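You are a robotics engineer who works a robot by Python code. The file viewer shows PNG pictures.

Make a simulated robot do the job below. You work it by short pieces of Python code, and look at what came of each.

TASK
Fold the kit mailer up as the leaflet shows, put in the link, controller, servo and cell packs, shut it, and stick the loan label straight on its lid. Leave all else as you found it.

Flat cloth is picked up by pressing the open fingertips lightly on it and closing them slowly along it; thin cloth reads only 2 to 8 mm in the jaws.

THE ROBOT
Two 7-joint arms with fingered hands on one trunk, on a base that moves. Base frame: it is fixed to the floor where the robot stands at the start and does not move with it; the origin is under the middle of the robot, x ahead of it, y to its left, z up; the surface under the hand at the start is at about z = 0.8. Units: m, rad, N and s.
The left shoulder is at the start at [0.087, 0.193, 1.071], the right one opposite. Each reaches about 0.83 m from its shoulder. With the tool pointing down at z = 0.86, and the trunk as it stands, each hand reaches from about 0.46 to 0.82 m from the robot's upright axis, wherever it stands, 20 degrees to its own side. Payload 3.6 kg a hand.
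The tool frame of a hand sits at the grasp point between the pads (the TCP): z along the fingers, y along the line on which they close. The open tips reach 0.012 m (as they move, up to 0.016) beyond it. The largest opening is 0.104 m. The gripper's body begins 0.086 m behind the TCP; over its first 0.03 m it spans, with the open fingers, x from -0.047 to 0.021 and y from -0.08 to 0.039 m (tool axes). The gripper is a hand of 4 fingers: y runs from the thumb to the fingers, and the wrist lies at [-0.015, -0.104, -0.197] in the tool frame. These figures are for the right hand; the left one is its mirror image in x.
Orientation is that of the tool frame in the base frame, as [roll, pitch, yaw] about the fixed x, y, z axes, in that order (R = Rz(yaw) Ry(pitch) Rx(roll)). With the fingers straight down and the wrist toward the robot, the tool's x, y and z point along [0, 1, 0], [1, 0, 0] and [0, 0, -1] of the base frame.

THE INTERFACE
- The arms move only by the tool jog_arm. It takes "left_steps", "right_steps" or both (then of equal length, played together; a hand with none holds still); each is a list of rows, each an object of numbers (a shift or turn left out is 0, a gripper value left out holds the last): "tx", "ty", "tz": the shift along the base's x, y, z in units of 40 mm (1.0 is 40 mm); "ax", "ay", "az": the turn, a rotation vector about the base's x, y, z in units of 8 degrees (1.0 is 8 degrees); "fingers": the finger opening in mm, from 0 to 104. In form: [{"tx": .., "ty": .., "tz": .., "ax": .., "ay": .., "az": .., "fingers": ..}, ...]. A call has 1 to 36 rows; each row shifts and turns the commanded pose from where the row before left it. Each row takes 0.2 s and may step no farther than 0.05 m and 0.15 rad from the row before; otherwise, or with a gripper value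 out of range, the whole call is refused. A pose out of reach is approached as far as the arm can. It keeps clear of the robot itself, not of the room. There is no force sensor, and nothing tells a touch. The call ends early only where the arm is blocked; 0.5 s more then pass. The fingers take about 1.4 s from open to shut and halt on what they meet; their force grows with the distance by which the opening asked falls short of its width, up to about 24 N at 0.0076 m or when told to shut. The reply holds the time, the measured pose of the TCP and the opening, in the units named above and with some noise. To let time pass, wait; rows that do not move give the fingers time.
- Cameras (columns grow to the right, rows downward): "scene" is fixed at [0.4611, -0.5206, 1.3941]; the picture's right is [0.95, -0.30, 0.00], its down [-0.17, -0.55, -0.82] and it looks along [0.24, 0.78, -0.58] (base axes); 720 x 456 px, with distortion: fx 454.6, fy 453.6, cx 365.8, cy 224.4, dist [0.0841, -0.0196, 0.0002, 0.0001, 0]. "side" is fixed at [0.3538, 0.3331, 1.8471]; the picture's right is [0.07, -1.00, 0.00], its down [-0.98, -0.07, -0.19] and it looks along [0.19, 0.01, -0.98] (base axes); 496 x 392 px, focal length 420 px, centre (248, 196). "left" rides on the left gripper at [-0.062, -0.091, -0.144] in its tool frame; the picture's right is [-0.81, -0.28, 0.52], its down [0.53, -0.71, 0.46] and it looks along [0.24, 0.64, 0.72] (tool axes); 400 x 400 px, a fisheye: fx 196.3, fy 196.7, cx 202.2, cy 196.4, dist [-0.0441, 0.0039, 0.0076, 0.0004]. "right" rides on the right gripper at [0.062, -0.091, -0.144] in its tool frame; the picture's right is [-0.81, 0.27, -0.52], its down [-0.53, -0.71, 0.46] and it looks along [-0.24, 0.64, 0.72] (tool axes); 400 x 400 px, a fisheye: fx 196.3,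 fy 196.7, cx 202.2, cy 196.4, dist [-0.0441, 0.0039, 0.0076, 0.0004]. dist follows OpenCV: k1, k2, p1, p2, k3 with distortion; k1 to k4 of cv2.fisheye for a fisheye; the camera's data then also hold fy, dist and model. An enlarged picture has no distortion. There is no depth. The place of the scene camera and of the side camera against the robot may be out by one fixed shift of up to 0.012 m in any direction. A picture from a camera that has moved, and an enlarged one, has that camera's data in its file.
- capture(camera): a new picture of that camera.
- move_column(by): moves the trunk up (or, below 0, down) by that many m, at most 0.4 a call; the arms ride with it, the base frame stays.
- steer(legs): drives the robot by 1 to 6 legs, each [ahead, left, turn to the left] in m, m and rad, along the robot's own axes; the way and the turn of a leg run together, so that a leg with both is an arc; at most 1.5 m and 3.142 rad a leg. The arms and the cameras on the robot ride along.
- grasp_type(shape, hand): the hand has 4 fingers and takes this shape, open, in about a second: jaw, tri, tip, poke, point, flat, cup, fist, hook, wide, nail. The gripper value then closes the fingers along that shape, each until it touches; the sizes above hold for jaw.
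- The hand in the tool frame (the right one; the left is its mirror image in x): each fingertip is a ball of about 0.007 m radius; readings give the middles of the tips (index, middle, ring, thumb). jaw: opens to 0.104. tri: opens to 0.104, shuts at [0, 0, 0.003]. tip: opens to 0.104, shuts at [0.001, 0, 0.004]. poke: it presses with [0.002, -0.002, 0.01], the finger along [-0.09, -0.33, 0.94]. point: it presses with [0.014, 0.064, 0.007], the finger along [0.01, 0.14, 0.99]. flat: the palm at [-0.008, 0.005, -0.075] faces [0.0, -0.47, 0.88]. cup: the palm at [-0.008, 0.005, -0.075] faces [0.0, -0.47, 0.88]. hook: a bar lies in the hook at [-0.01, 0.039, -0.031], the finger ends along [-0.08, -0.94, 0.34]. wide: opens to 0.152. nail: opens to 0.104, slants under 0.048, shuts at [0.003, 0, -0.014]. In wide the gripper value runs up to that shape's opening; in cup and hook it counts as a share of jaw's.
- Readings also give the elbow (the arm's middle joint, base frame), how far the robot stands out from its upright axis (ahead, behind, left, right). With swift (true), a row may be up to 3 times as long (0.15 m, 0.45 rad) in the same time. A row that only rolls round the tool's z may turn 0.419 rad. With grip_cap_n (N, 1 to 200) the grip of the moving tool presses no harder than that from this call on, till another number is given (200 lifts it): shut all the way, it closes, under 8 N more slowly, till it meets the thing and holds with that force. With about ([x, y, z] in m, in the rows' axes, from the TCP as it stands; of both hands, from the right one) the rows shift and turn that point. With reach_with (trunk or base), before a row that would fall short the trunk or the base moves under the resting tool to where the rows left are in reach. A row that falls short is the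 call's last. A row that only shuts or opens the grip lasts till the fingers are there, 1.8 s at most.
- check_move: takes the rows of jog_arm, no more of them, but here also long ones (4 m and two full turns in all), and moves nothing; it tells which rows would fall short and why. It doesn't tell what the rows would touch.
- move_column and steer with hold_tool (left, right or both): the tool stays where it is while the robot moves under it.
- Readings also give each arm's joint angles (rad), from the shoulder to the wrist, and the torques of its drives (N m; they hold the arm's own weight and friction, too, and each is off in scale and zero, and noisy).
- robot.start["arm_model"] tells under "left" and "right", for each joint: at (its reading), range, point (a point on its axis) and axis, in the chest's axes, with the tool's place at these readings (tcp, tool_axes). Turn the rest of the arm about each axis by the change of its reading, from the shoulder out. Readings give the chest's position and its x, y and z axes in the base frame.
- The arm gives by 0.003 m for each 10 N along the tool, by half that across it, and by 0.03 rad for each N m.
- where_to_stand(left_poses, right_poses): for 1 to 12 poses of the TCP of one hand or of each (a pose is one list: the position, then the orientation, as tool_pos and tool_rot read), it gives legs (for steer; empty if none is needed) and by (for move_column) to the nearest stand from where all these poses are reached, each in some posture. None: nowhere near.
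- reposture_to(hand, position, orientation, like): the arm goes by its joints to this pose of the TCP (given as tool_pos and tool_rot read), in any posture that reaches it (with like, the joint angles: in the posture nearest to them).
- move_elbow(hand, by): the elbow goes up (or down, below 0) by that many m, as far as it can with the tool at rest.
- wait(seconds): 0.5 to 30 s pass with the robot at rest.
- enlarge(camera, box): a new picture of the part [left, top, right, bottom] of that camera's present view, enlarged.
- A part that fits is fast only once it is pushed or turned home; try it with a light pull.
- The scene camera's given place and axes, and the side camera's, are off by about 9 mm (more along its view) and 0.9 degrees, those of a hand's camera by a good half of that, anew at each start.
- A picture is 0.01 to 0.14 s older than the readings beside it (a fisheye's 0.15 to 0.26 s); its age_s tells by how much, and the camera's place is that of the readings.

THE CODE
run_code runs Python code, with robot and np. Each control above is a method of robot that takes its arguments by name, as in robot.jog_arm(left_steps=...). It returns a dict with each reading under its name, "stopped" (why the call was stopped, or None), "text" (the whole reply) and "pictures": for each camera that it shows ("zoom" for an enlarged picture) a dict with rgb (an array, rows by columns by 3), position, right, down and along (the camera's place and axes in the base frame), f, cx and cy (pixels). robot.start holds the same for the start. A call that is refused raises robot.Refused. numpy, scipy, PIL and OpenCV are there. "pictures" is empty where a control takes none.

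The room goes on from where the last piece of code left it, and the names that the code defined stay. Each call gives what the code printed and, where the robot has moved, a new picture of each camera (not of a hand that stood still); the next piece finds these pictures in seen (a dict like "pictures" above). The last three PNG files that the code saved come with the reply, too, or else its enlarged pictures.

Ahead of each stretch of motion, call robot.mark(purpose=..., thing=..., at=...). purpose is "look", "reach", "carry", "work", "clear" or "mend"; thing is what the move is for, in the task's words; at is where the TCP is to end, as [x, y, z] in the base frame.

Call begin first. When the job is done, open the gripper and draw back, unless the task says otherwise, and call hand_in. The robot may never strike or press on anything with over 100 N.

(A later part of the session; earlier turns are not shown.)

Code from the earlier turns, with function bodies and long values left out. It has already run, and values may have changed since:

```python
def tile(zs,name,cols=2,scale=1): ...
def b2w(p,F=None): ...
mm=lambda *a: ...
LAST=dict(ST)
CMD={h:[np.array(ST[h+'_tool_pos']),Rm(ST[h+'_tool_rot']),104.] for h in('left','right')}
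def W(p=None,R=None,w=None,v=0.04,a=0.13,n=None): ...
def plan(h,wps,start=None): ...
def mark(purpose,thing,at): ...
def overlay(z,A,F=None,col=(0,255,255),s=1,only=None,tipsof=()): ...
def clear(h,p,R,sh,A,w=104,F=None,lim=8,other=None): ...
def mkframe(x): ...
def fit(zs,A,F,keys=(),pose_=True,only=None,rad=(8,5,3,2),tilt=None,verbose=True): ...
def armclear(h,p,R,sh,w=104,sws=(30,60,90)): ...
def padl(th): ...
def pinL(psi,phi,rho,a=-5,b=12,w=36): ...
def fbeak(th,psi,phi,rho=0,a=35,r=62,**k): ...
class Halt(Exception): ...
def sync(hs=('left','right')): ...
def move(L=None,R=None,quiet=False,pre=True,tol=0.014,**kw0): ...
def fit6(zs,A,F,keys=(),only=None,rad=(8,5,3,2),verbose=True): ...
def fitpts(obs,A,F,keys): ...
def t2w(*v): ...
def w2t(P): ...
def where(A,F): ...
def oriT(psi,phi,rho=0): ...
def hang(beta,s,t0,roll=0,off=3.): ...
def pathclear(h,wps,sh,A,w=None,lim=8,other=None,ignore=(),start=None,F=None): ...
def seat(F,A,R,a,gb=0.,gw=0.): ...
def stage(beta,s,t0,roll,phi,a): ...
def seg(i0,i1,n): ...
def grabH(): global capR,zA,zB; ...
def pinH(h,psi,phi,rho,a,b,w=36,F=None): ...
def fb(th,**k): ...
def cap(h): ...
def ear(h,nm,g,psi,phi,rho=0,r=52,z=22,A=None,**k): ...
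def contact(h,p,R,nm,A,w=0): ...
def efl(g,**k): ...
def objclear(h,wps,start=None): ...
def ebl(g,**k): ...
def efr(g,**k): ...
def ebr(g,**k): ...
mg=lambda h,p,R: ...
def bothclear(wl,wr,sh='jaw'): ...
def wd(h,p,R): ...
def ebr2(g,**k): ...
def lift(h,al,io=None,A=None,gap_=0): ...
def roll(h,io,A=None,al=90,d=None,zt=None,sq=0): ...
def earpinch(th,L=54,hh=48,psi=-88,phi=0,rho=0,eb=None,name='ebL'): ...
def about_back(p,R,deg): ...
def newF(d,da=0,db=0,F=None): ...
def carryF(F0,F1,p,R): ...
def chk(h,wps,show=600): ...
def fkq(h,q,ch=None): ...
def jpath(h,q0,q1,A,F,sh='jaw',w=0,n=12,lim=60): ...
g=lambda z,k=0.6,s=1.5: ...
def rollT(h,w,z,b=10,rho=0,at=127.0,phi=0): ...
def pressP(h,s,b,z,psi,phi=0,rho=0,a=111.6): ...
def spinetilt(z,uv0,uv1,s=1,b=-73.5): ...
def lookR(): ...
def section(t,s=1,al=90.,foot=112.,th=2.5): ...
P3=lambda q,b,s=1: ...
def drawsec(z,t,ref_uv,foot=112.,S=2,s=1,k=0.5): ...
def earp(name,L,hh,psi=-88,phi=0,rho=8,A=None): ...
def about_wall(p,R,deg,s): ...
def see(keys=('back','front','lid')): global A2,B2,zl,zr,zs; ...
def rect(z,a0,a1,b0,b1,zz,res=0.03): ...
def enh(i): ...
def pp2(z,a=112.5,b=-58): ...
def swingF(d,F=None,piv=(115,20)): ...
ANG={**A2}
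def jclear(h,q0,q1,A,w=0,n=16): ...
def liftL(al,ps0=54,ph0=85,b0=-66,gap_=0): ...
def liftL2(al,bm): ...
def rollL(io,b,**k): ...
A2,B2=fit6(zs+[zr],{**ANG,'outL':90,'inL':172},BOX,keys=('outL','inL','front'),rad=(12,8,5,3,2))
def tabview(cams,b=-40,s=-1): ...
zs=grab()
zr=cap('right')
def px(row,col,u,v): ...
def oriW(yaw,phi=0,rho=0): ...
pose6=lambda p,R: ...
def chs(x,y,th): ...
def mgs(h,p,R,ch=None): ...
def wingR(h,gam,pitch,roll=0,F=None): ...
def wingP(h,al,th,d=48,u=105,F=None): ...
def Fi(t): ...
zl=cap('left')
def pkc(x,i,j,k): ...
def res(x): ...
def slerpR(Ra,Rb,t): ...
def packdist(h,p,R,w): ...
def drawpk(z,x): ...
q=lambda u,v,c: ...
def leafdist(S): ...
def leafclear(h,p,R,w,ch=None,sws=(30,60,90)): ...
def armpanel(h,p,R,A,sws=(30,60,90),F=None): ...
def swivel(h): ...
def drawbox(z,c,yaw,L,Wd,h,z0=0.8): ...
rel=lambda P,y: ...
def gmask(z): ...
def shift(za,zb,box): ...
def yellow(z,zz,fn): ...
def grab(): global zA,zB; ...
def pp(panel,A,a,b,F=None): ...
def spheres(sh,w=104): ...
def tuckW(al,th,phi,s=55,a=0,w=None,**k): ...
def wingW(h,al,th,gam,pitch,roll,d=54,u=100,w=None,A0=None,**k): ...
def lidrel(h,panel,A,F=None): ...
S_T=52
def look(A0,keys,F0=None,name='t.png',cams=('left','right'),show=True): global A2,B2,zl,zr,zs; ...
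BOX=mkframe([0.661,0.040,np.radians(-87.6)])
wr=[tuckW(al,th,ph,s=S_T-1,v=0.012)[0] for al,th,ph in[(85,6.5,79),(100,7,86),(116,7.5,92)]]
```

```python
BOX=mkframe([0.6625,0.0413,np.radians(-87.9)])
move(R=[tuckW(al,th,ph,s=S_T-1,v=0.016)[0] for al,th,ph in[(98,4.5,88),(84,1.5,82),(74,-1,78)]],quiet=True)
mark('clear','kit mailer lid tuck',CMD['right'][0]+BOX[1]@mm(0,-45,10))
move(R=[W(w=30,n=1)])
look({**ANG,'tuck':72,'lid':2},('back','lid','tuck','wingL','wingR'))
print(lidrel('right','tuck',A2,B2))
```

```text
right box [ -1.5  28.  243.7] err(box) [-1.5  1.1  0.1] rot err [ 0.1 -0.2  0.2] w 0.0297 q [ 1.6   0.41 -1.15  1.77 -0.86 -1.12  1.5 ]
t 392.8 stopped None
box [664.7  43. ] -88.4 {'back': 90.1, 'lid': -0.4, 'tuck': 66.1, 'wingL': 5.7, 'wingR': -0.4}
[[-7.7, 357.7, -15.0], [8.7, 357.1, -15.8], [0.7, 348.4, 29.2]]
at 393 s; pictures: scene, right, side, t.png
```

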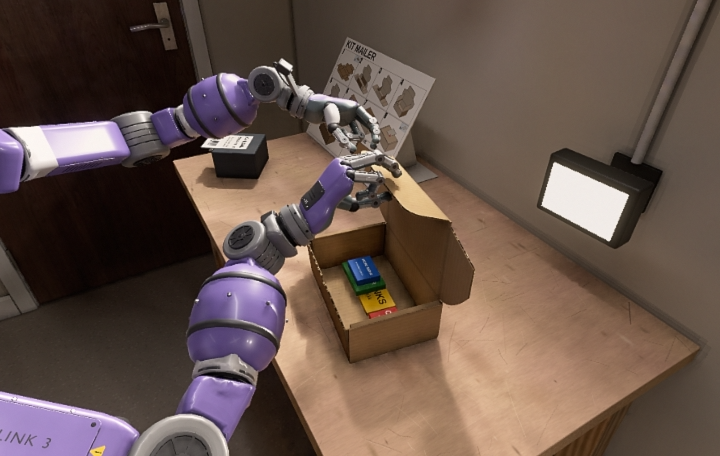

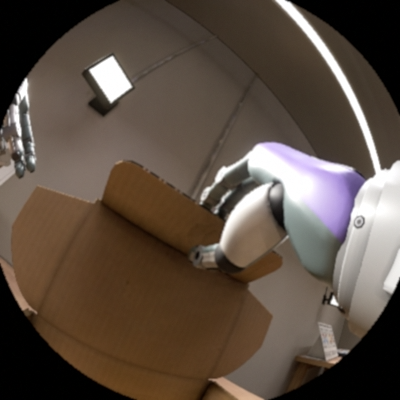

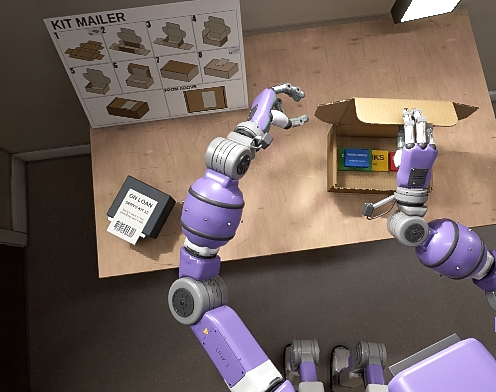

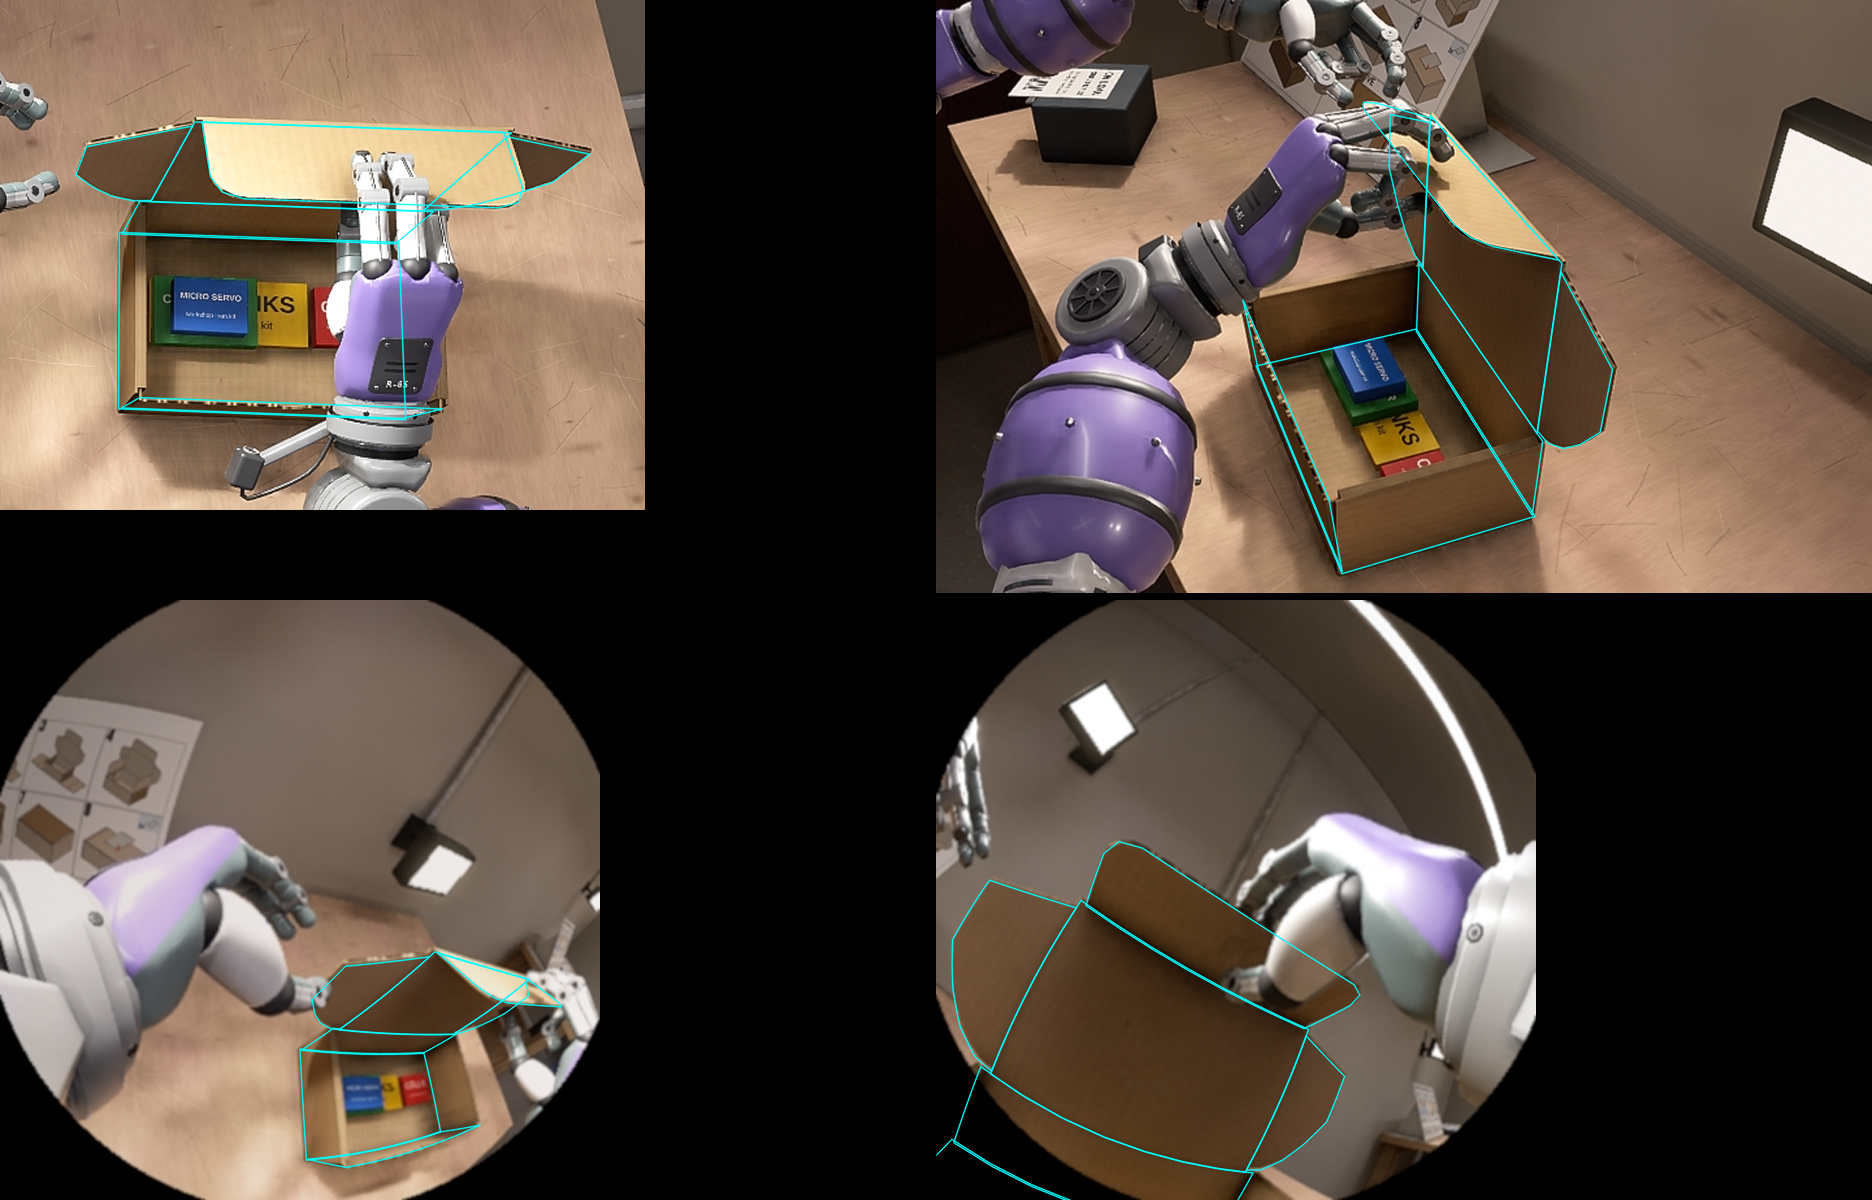

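```python
BOX=B2;ANG.update({k:float(A2[k]) for k in('back','lid','wingL','wingR','tuck')})
D_W,U_W=53,100
lw,_=wingW('left',ANG['wingL'],ANG['lid'],ANG['wingL']+12,30,0,d=D_W,u=U_W);rw,_=wingW('right',ANG['wingR'],ANG['lid'],12,30,0,d=D_W,u=U_W)
R0=CMD['right'][1]
wr=[W(b2w(mm(10,-18,250)),v=0.03),W(b2w(mm(80,-40,245)),slerpR(R0,rw['R'],0.25),v=0.045),W(b2w(mm(175,-5,225)),slerpR(R0,rw['R'],0.65),v=0.045),W(b2w(mm(215,48,207)),slerpR(R0,rw['R'],0.95),v=0.035),W(rw['p']+BOX[1]@mm(36,-3,16),rw['R'],v=0.025),W(rw['p'],w=24,v=0.015)]
sr=plan('right',wr);sl_=plan('left',[W(lw['p']+BOX[1]@mm(-30,-3,14),lw['R'],w=32,v=0.015),W(lw['p'],w=24,v=0.015)])
sl=[tuple(CMD['left'])]*(len(sr)-len(sl_))+sl_
for h,s in(('right',sr),('left',sl_)): print([round(min(list(clear(h,p,R,'tri',ANG,w=w,lim=40).values())+[40])) for p,R,w in s],[mg(h,p,R) for p,R,w in s])
assert min(min(list(clear('right',p,R,'tri',ANG,w=w,lim=40).values())+[40]) for p,R,w in sr)>4
mark('reach','kit mailer lid wings',rw['p'])
move(L=sl,R=sr)
look(ANG,('back','lid','tuck','wingL','wingR'))
print(lidrel('right','wingR',A2,B2),lidrel('left','wingL',A2,B2))
```

```text
[2, 17, 19, 21, 25, 30, 25, 24, 34, 40, 40, 40, 39, 34, 33, 24, 21, 13, 10, 10] [0.64, 0.54, 0.47, 0.4, 0.34, 0.3, 0.31, 0.35, 0.4, 0.48, 0.58, 0.7, 0.85, 1.01, 1.19, 1.18, 1.09, 1.11, 1.13, 1.14]
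[26, 17, 13, 12, 10] [1.18, 1.15, 1.14, 1.14, 1.12]
Traceback (most recent call last):
  File "code224", line 9, in <module>
    assert min(min(list(clear('right',p,R,'tri',ANG,w=w,lim=40).values())+[40]) for p,R,w in sr)>4
           ^^^^^^^^^^^^^^^^^^^^^^^^^^^^^^^^^^^^^^^^^^^^^^^^^^^^^^^^^^^^^^^^^^^^^^^^^^^^^^^^^^^^^^^
AssertionError
at 393 s; pictures: none, as the robot has not moved
```

```python
wr[0]=W(CMD['right'][0]+BOX[1]@mm(6,-42,20),v=0.03);wr[1]=W(b2w(mm(80,-40,255)),slerpR(R0,rw['R'],0.25),v=0.045)
sr=plan('right',wr);sl=[tuple(CMD['left'])]*(len(sr)-len(sl_))+sl_
m=[round(min(list(clear('right',p,R,'tri',ANG,w=w,lim=40).values())+[40])) for p,R,w in sr];print(m);assert min(m)>4
mark('reach','kit mailer lid wings',rw['p'])
move(L=sl,R=sr)
look(ANG,('back','lid','tuck','wingL','wingR'))
print(lidrel('right','wingR',A2,B2),lidrel('left','wingL',A2,B2))
```

```text
[9, 26, 26, 26, 28, 31, 26, 25, 34, 40, 40, 40, 39, 34, 33, 24, 21, 13, 10, 10]
left box [-164.4   72.   182.4] err(box) [-1.7  1.4  1.6] rot err [0.1 0.1 0. ] w 0.0224 q [ 1.69  0.69 -0.77  1.37  1.22 -0.78  1.1 ]
right box [162.8  75.5 182. ] err(box) [-0.2 -1.1  1.3] rot err [-0.1  0.1 -0. ] w 0.0226 q [ 1.81  0.76 -0.92  1.19  1.66 -0.74  0.73]
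t 397.3 stopped None
box [664.4  42.8] -88.3 {'back': 88.7, 'lid': 1.5, 'tuck': 65.3, 'wingL': 6.3, 'wingR': -0.0}
[[160.0, 262.3, -17.0], [167.3, 247.5, -15.2], [156.2, 256.1, 20.7]] [[-160.5, 263.9, -20.2], [-169.5, 248.7, -18.8], [-159.6, 256.7, 15.9]]
at 397 s; pictures: scene, right, left, side, t.png
```

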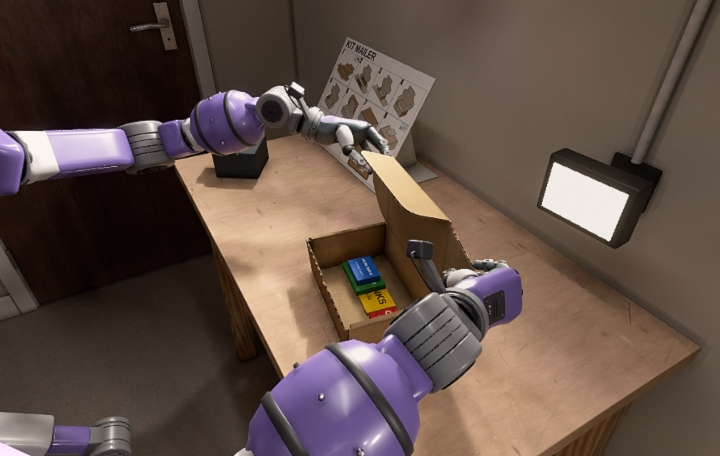

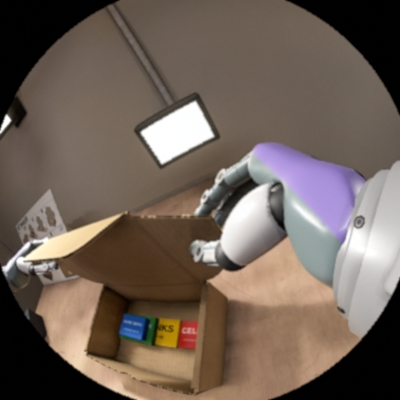

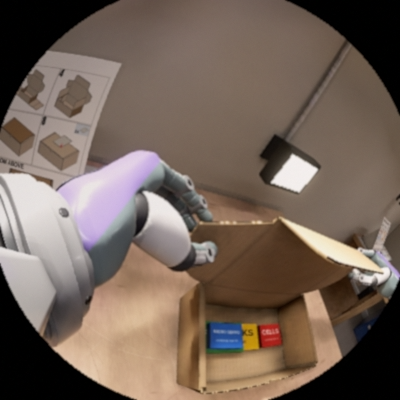

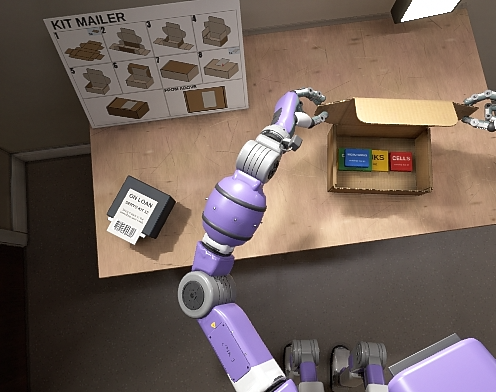

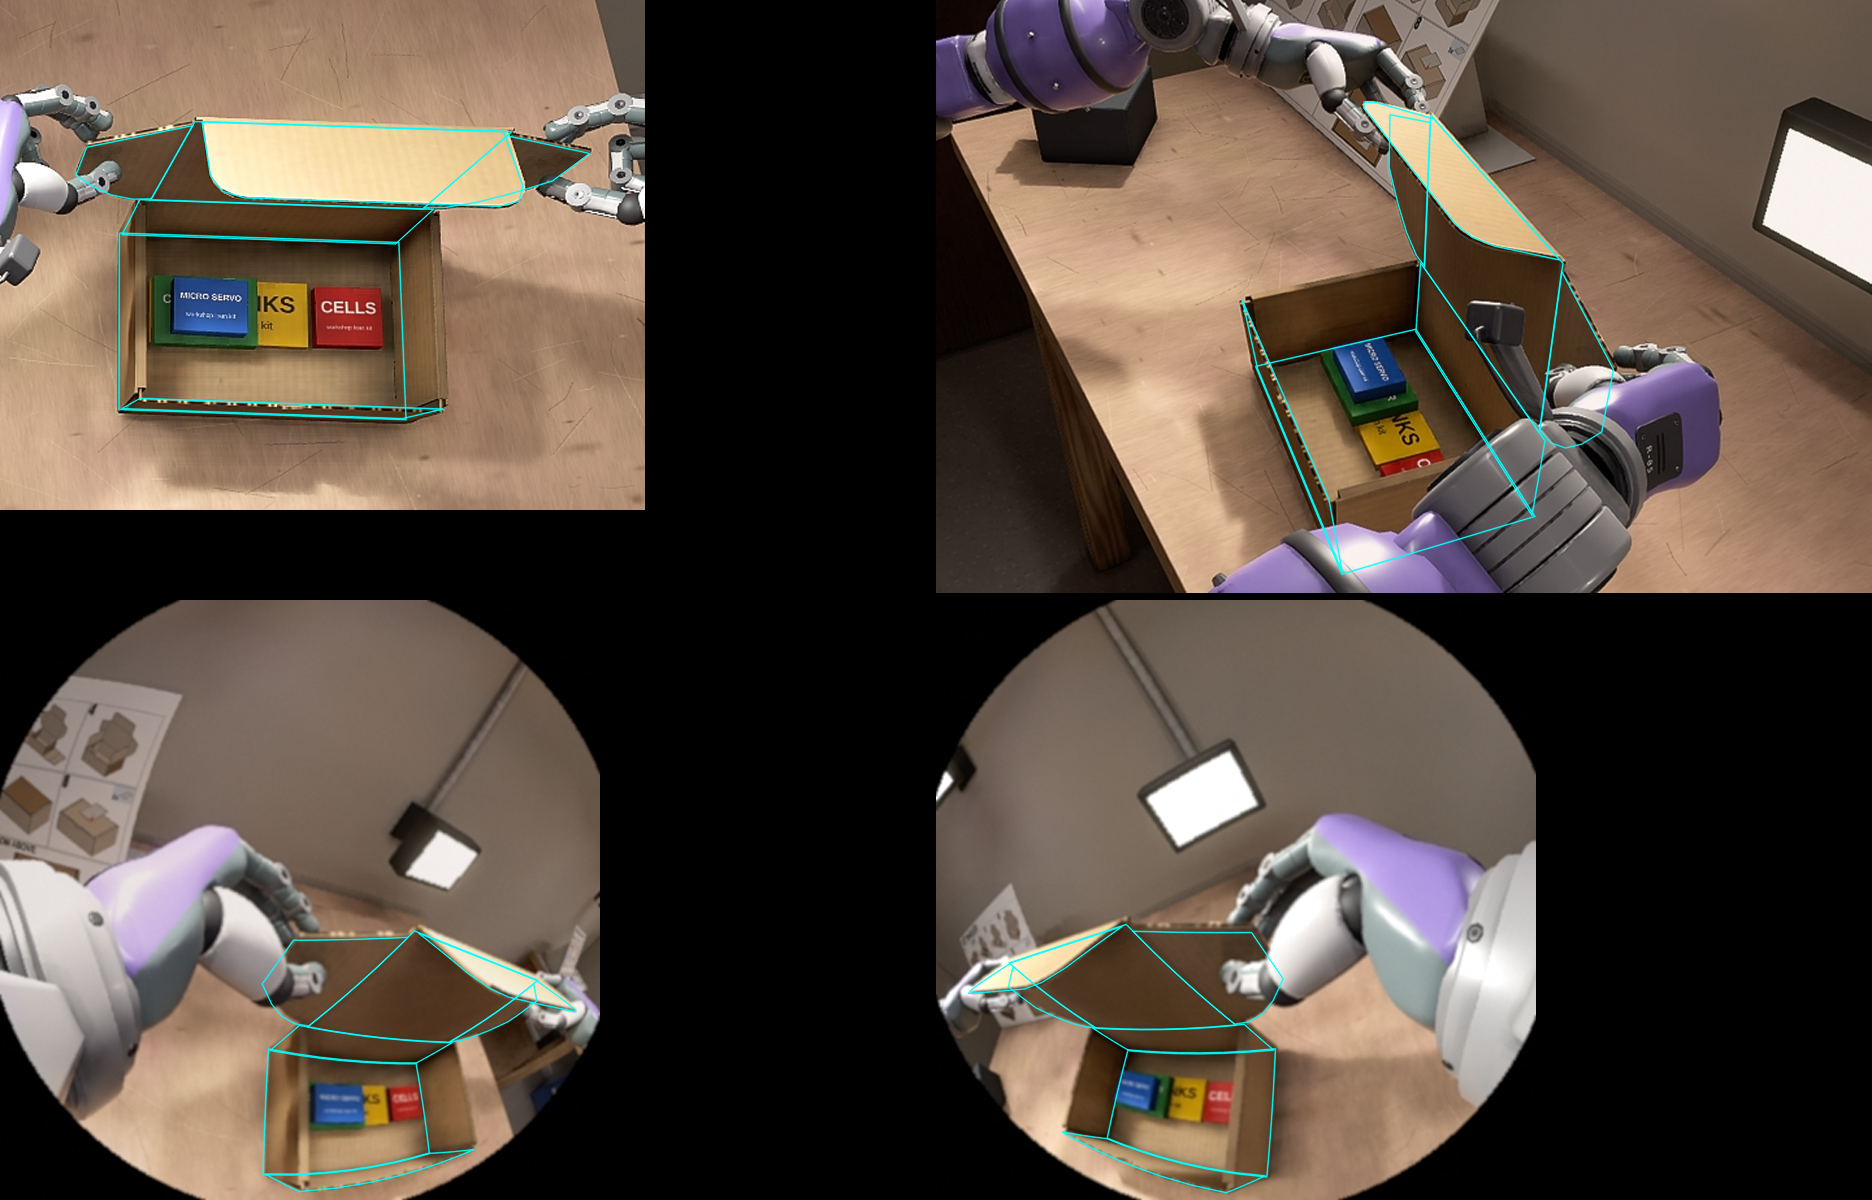

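```python
ANG.update(back=89.5,lid=0.3,tuck=66)
OFF={'left':mm(1.5,-1.2,-1.2),'right':mm(0,1,-1)}
def wg(h,al,th,ga,ro=0,e=0,pi=30,d=51,u=100,**k):
    w_,_=wingW(h,al,th,ga,pi,ro,d=d,u=u,**k);s=1 if h=='left' else -1;w_['p']=w_['p']+BOX[1]@(OFF[h]+mm(s*e,0,0));return w_
move(L=[wg('left',6,0.3,18,w=12,n=1)],R=[wg('right',0,0.3,12,w=12,n=1)],quiet=True)
move(L=[W(w=0,n=1)],R=[W(w=0,n=1)],quiet=True)
print(lidrel('right','wingR',ANG),lidrel('left','wingL',ANG))
mark('work','kit mailer lid wings',wg('right',100,0,62)['p'])
path=[(6,24,1.5),(13,31,3.5),(23,37,5),(35,43,5)]
move(L=[wg('left',max(al,9),-0.5,ga,e=e,n=2) for al,ga,e in path],R=[wg('right',al,-0.5,ga,e=e,n=2) for al,ga,e in path])
look({**ANG,'wingL':33,'wingR':33},('back','lid','wingL','wingR'))
print(lidrel('right','wingR',A2,B2),lidrel('left','wingL',A2,B2))
```

```text
[[155.4, 261.9, -6.1], [164.1, 247.0, -5.1], [157.7, 255.6, 8.9]] [[-154.6, 262.4, -6.5], [-162.1, 247.0, -5.0], [-157.8, 253.6, 6.2]]
left box [-149.1   48.1  184.1] err(box) [-4.6  1.7  4.1] rot err [0.5 0.2 0.1] w 0.0 q [ 1.58  0.65 -0.77  1.78  0.4  -1.13  1.96]
right box [148.6  48.7 182.1] err(box) [2.6 0.  1.9] rot err [ 0.1 -0.1 -0.6] w 0.0028 q [ 1.75  0.85 -1.03  1.77  0.52 -0.98  2.11]
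t 401.9 stopped None
box [662.5  41.8] -88.6 {'back': 90.2, 'lid': -3.3, 'wingL': 35.7, 'wingR': 36.6}
[[151.7, 262.2, -4.7], [158.7, 248.8, -3.8], [155.2, 255.9, 8.2]] [[-155.9, 262.6, -5.5], [-163.7, 247.6, -4.5], [-159.6, 255.6, 6.9]]
at 402 s; pictures: scene, right, left, side, t.png
```

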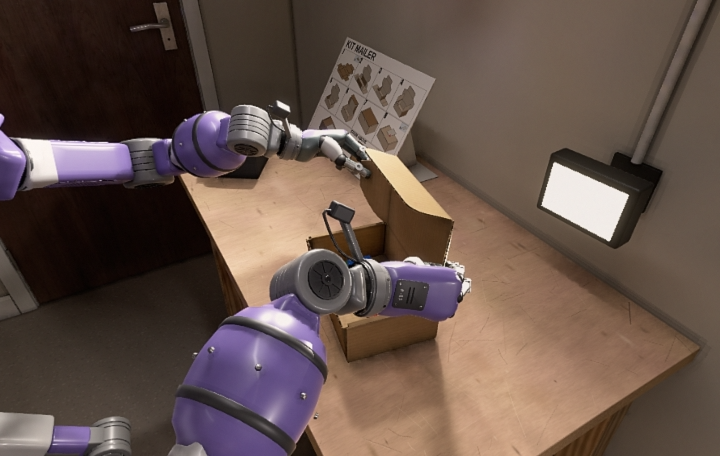

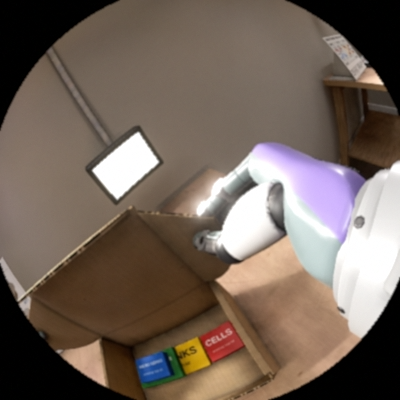

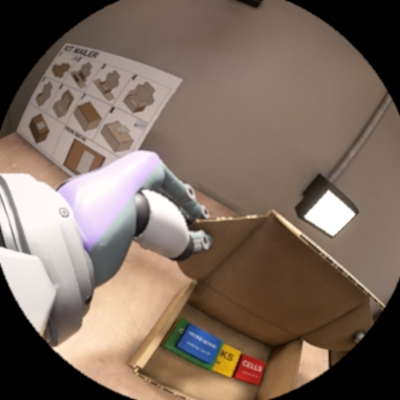

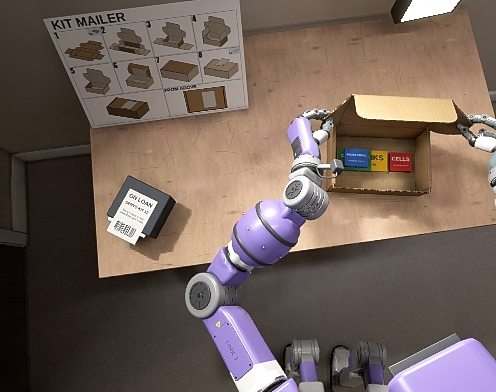

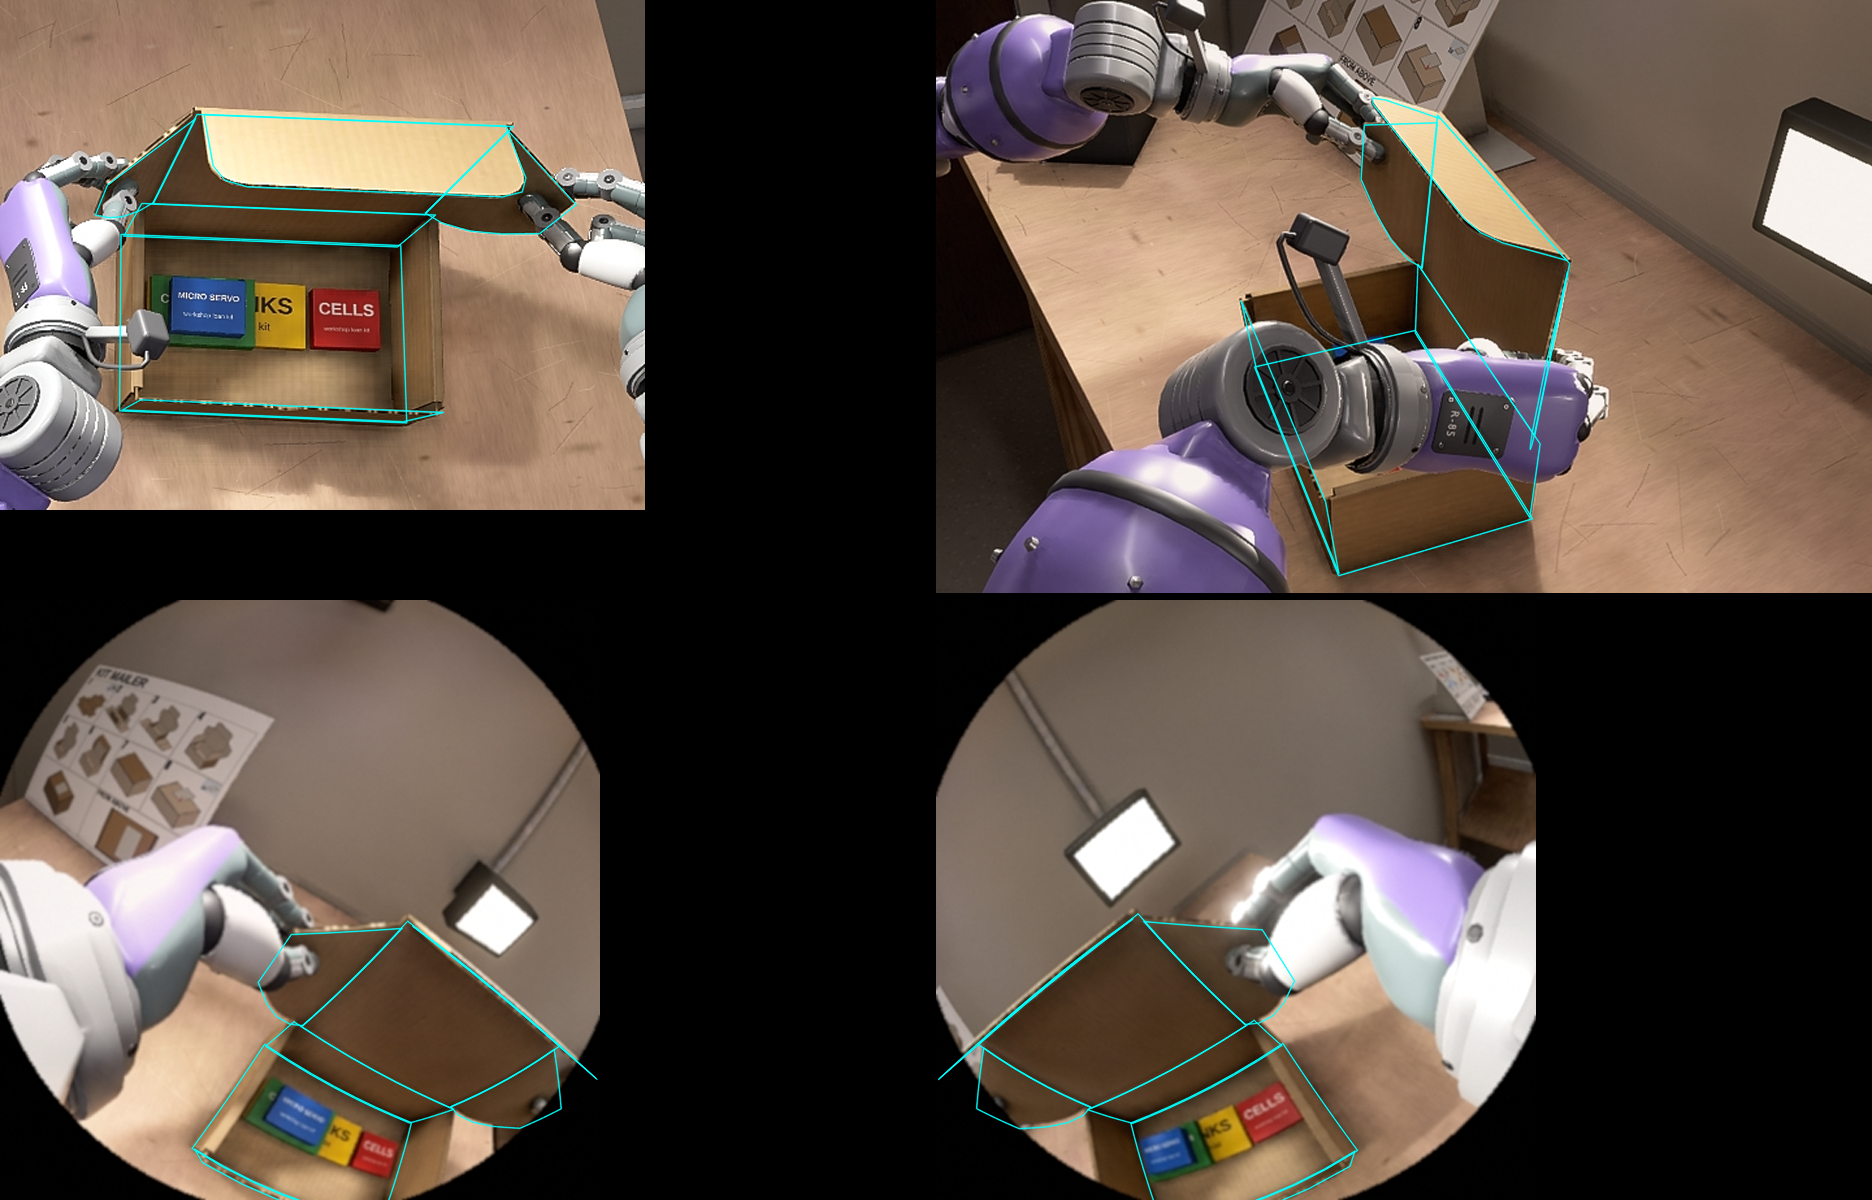

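```python
BOX=mkframe([0.6635,0.0423,np.radians(-88.5)])
path=[(50,50,5),(66,56,5),(83,61,5.5),(98,64,6)]
wl=[wg('left',al,0,ga,e=e,n=2,d=52) for al,ga,e in path];wr=[wg('right',al,0,ga,e=e,n=2,d=49.5) for al,ga,e in path]
bothclear(wl,wr,'tri')
move(L=wl,R=wr)
look({**ANG,'wingL':95,'wingR':95,'lid':-2},('back','lid','wingL','wingR'))
print(lidrel('right','wingR',A2,B2),lidrel('left','wingL',A2,B2))
```

```text
hands apart 55
left box [-103.7   23.7  180.7] err(box) [-10.1   1.1   0.7] rot err [0.6 0.6 2.3] w 0.0009 q [ 1.62  0.37 -0.9   1.82 -0.04 -1.68  2.28]
right box [104.1  27.2 180.4] err(box) [ 8.7 -0.1  0.2] rot err [ 0.4 -0.2 -1.9] w 0.0032 q [ 1.76  0.58 -1.08  1.86  0.16 -1.6   2.46]
t 403.9 stopped None
box [663.   42.7] -88.5 {'back': 88.5, 'lid': 0.2, 'wingL': 94.2, 'wingR': 99.2}
[[149.8, 259.8, -8.6], [157.6, 247.8, -10.9], [163.2, 257.0, 5.3]] [[-153.9, 258.5, -4.1], [-162.3, 245.0, -7.2], [-164.7, 253.8, 7.9]]
at 404 s; pictures: scene, right, left, side, t.png
```

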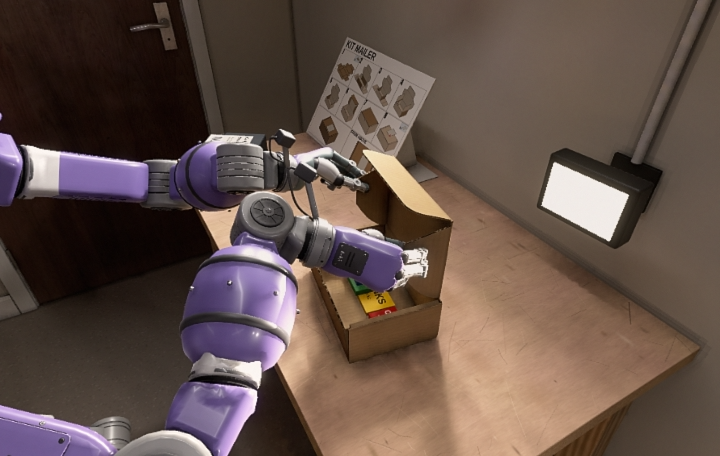

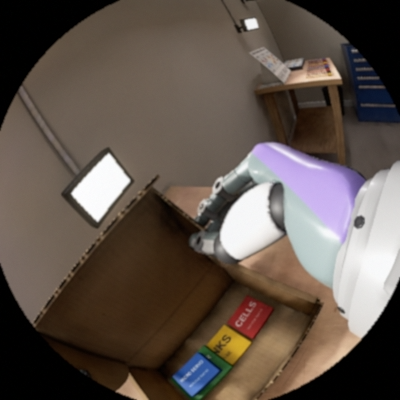

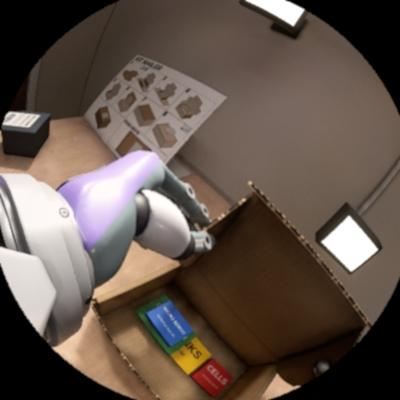

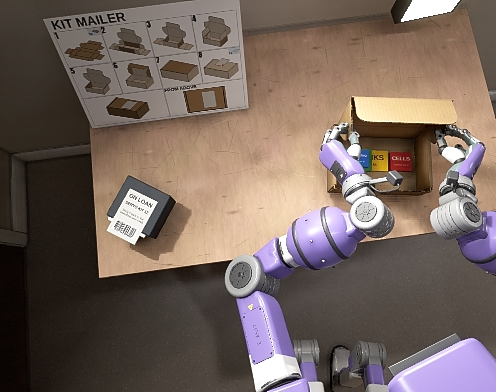

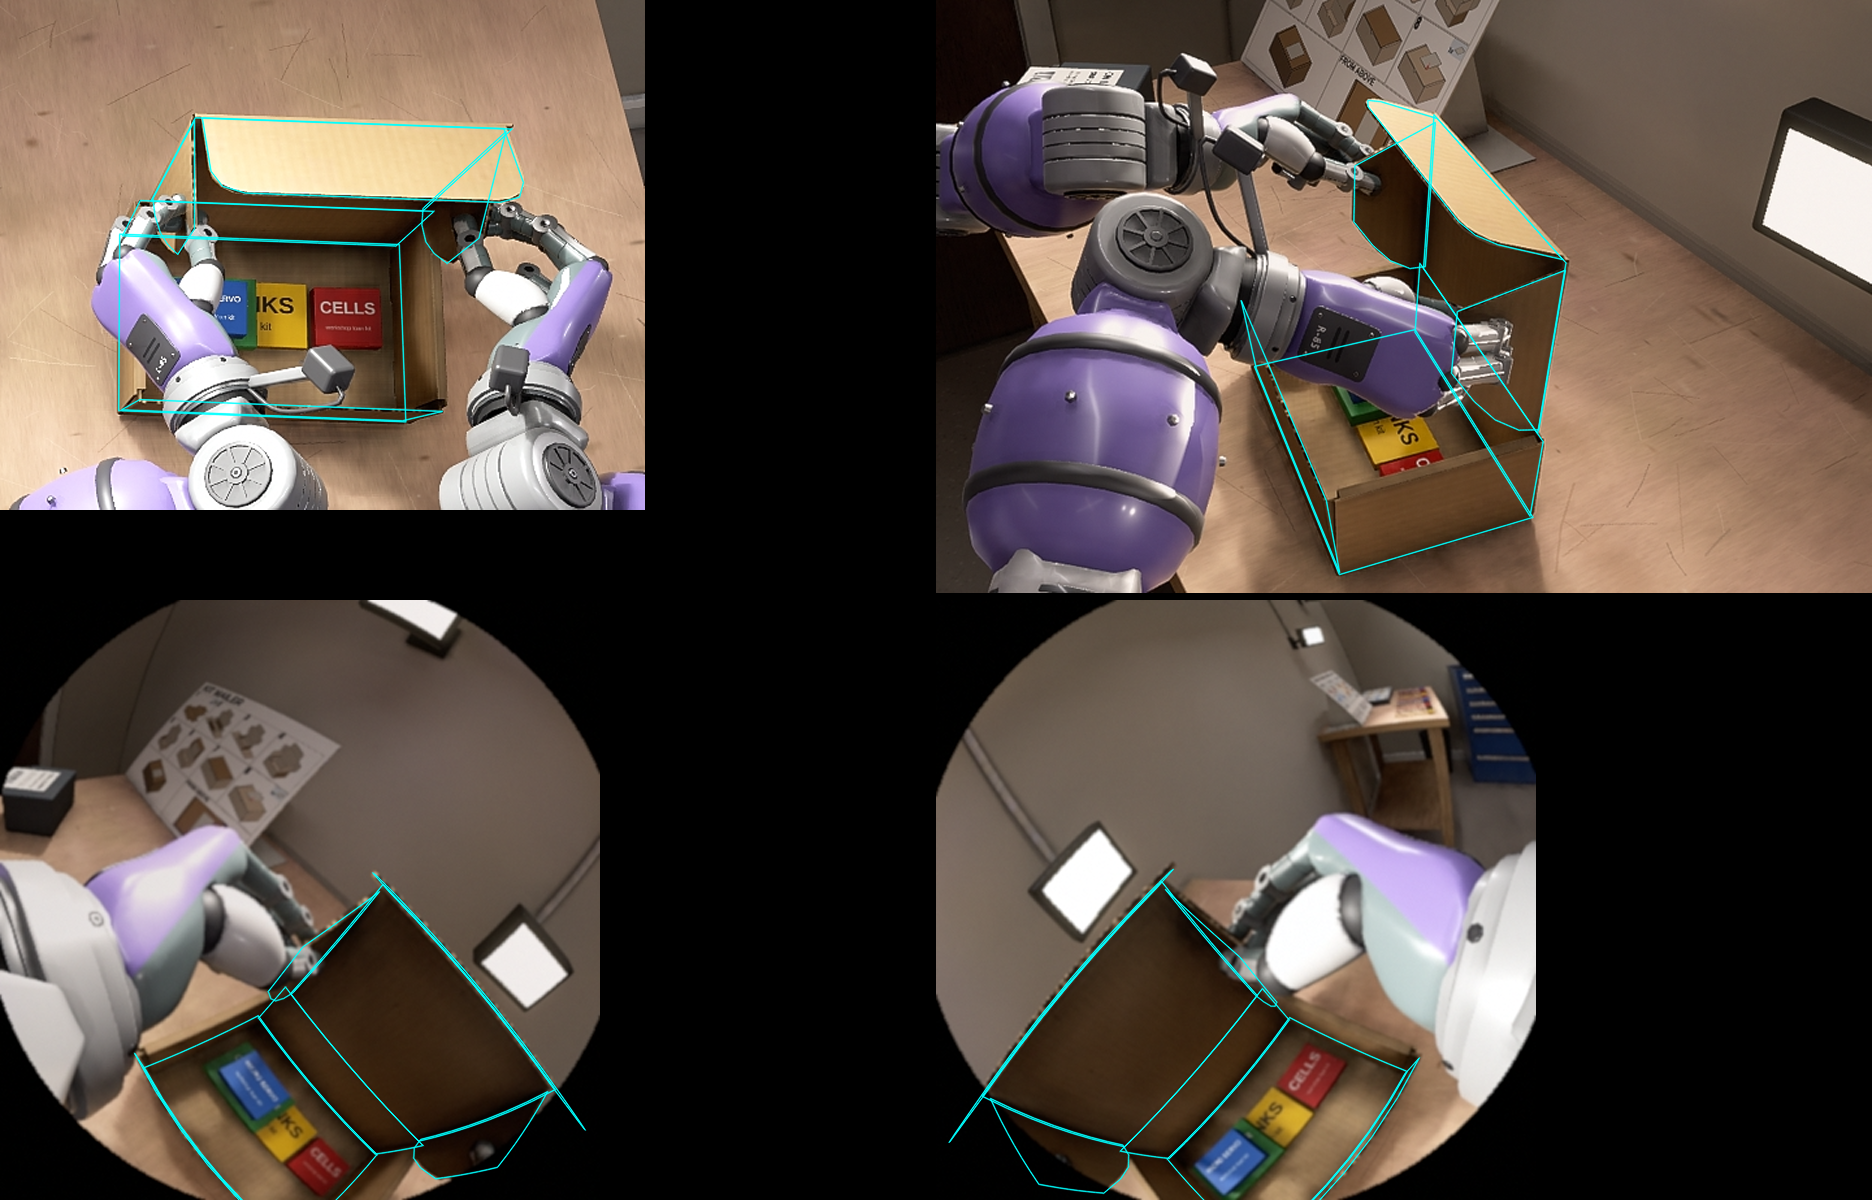

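```python
path=[(3,1),(9,5),(17,10),(26,16),(35,21),(42,24)]
def wgs(h,th,ro,d):
    w_=wg(h,98,th,64,ro=ro,e=7,d=d,v=0.009);w_['p'][2]-=0.0012;return w_
wl=[wgs('left',th,ro,52) for th,ro in path];wr=[wgs('right',th,ro,49.5) for th,ro in path]
Ae={**ANG,'wingL':95,'wingR':95,'lid':42}
for h,w_,s in(('left',wl[-1],-1),('right',wr[-1],1)): print({k:v for k,v in clear(h,w_['p']+BOX[1]@mm(s*9,0,0),w_['R'],'tri',Ae,w=3,lim=20).items() if 'wing' not in k[0]},armclear(h,w_['p'],w_['R'],'tri',3,sws=(30,60)))
bothclear(wl,wr,'tri');print(swivel('left'),swivel('right'))
mark('work','kit mailer lid',wr[-1]['p'])
move(L=wl,R=wr)
look(Ae,('back','lid','wingL','wingR','tuck'))
print(lidrel('right','wingR',A2,B2),lidrel('left','wingL',A2,B2))
```

```text
{('front', 12): 11.6, ('efL', 12): 12.4, ('outL', 12): 9.4, ('inL', 12): 11.6} [('hand-printer', 345), ('servo', 120), (30, 278, 49), (60, 187, 54)]
{('front', 12): 15.2, ('efR', 12): 14.5, ('outR', 12): 11.5, ('inR', 12): 13.4} [('hand-printer', 543), ('servo', 296), (30, 540, 66), (60, 540, 66)]
hands apart 53
50 65
left box [-101.4  -31.5  121.4] err(box) [-8.8  0.6  3.5] rot err [ 0.6 -0.4  2.1] w 0.0 q [ 1.31  0.48 -1.11  1.96 -0.68 -1.48  2.69]
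right box [100.8 -27.  124.1] err(box) [6.4 0.9 4.4] rot err [ 0.8  0.6 -1.5] w 0.0037 q [ 1.35  0.64 -1.15  2.01 -0.61 -1.46  2.78]
t 406.7 stopped None
box [664.8  40.2] -87.8 {'back': 95.4, 'lid': 30.4, 'wingL': 92.9, 'wingR': 98.8, 'tuck': 71.1}
[[146.8, 252.8, -4.1], [160.8, 238.3, -5.2], [164.0, 248.9, 10.1]] [[-150.0, 250.5, -5.7], [-164.0, 237.6, -7.2], [-164.5, 246.6, 6.7]]
at 407 s; pictures: scene, right, left, side, t.png
```

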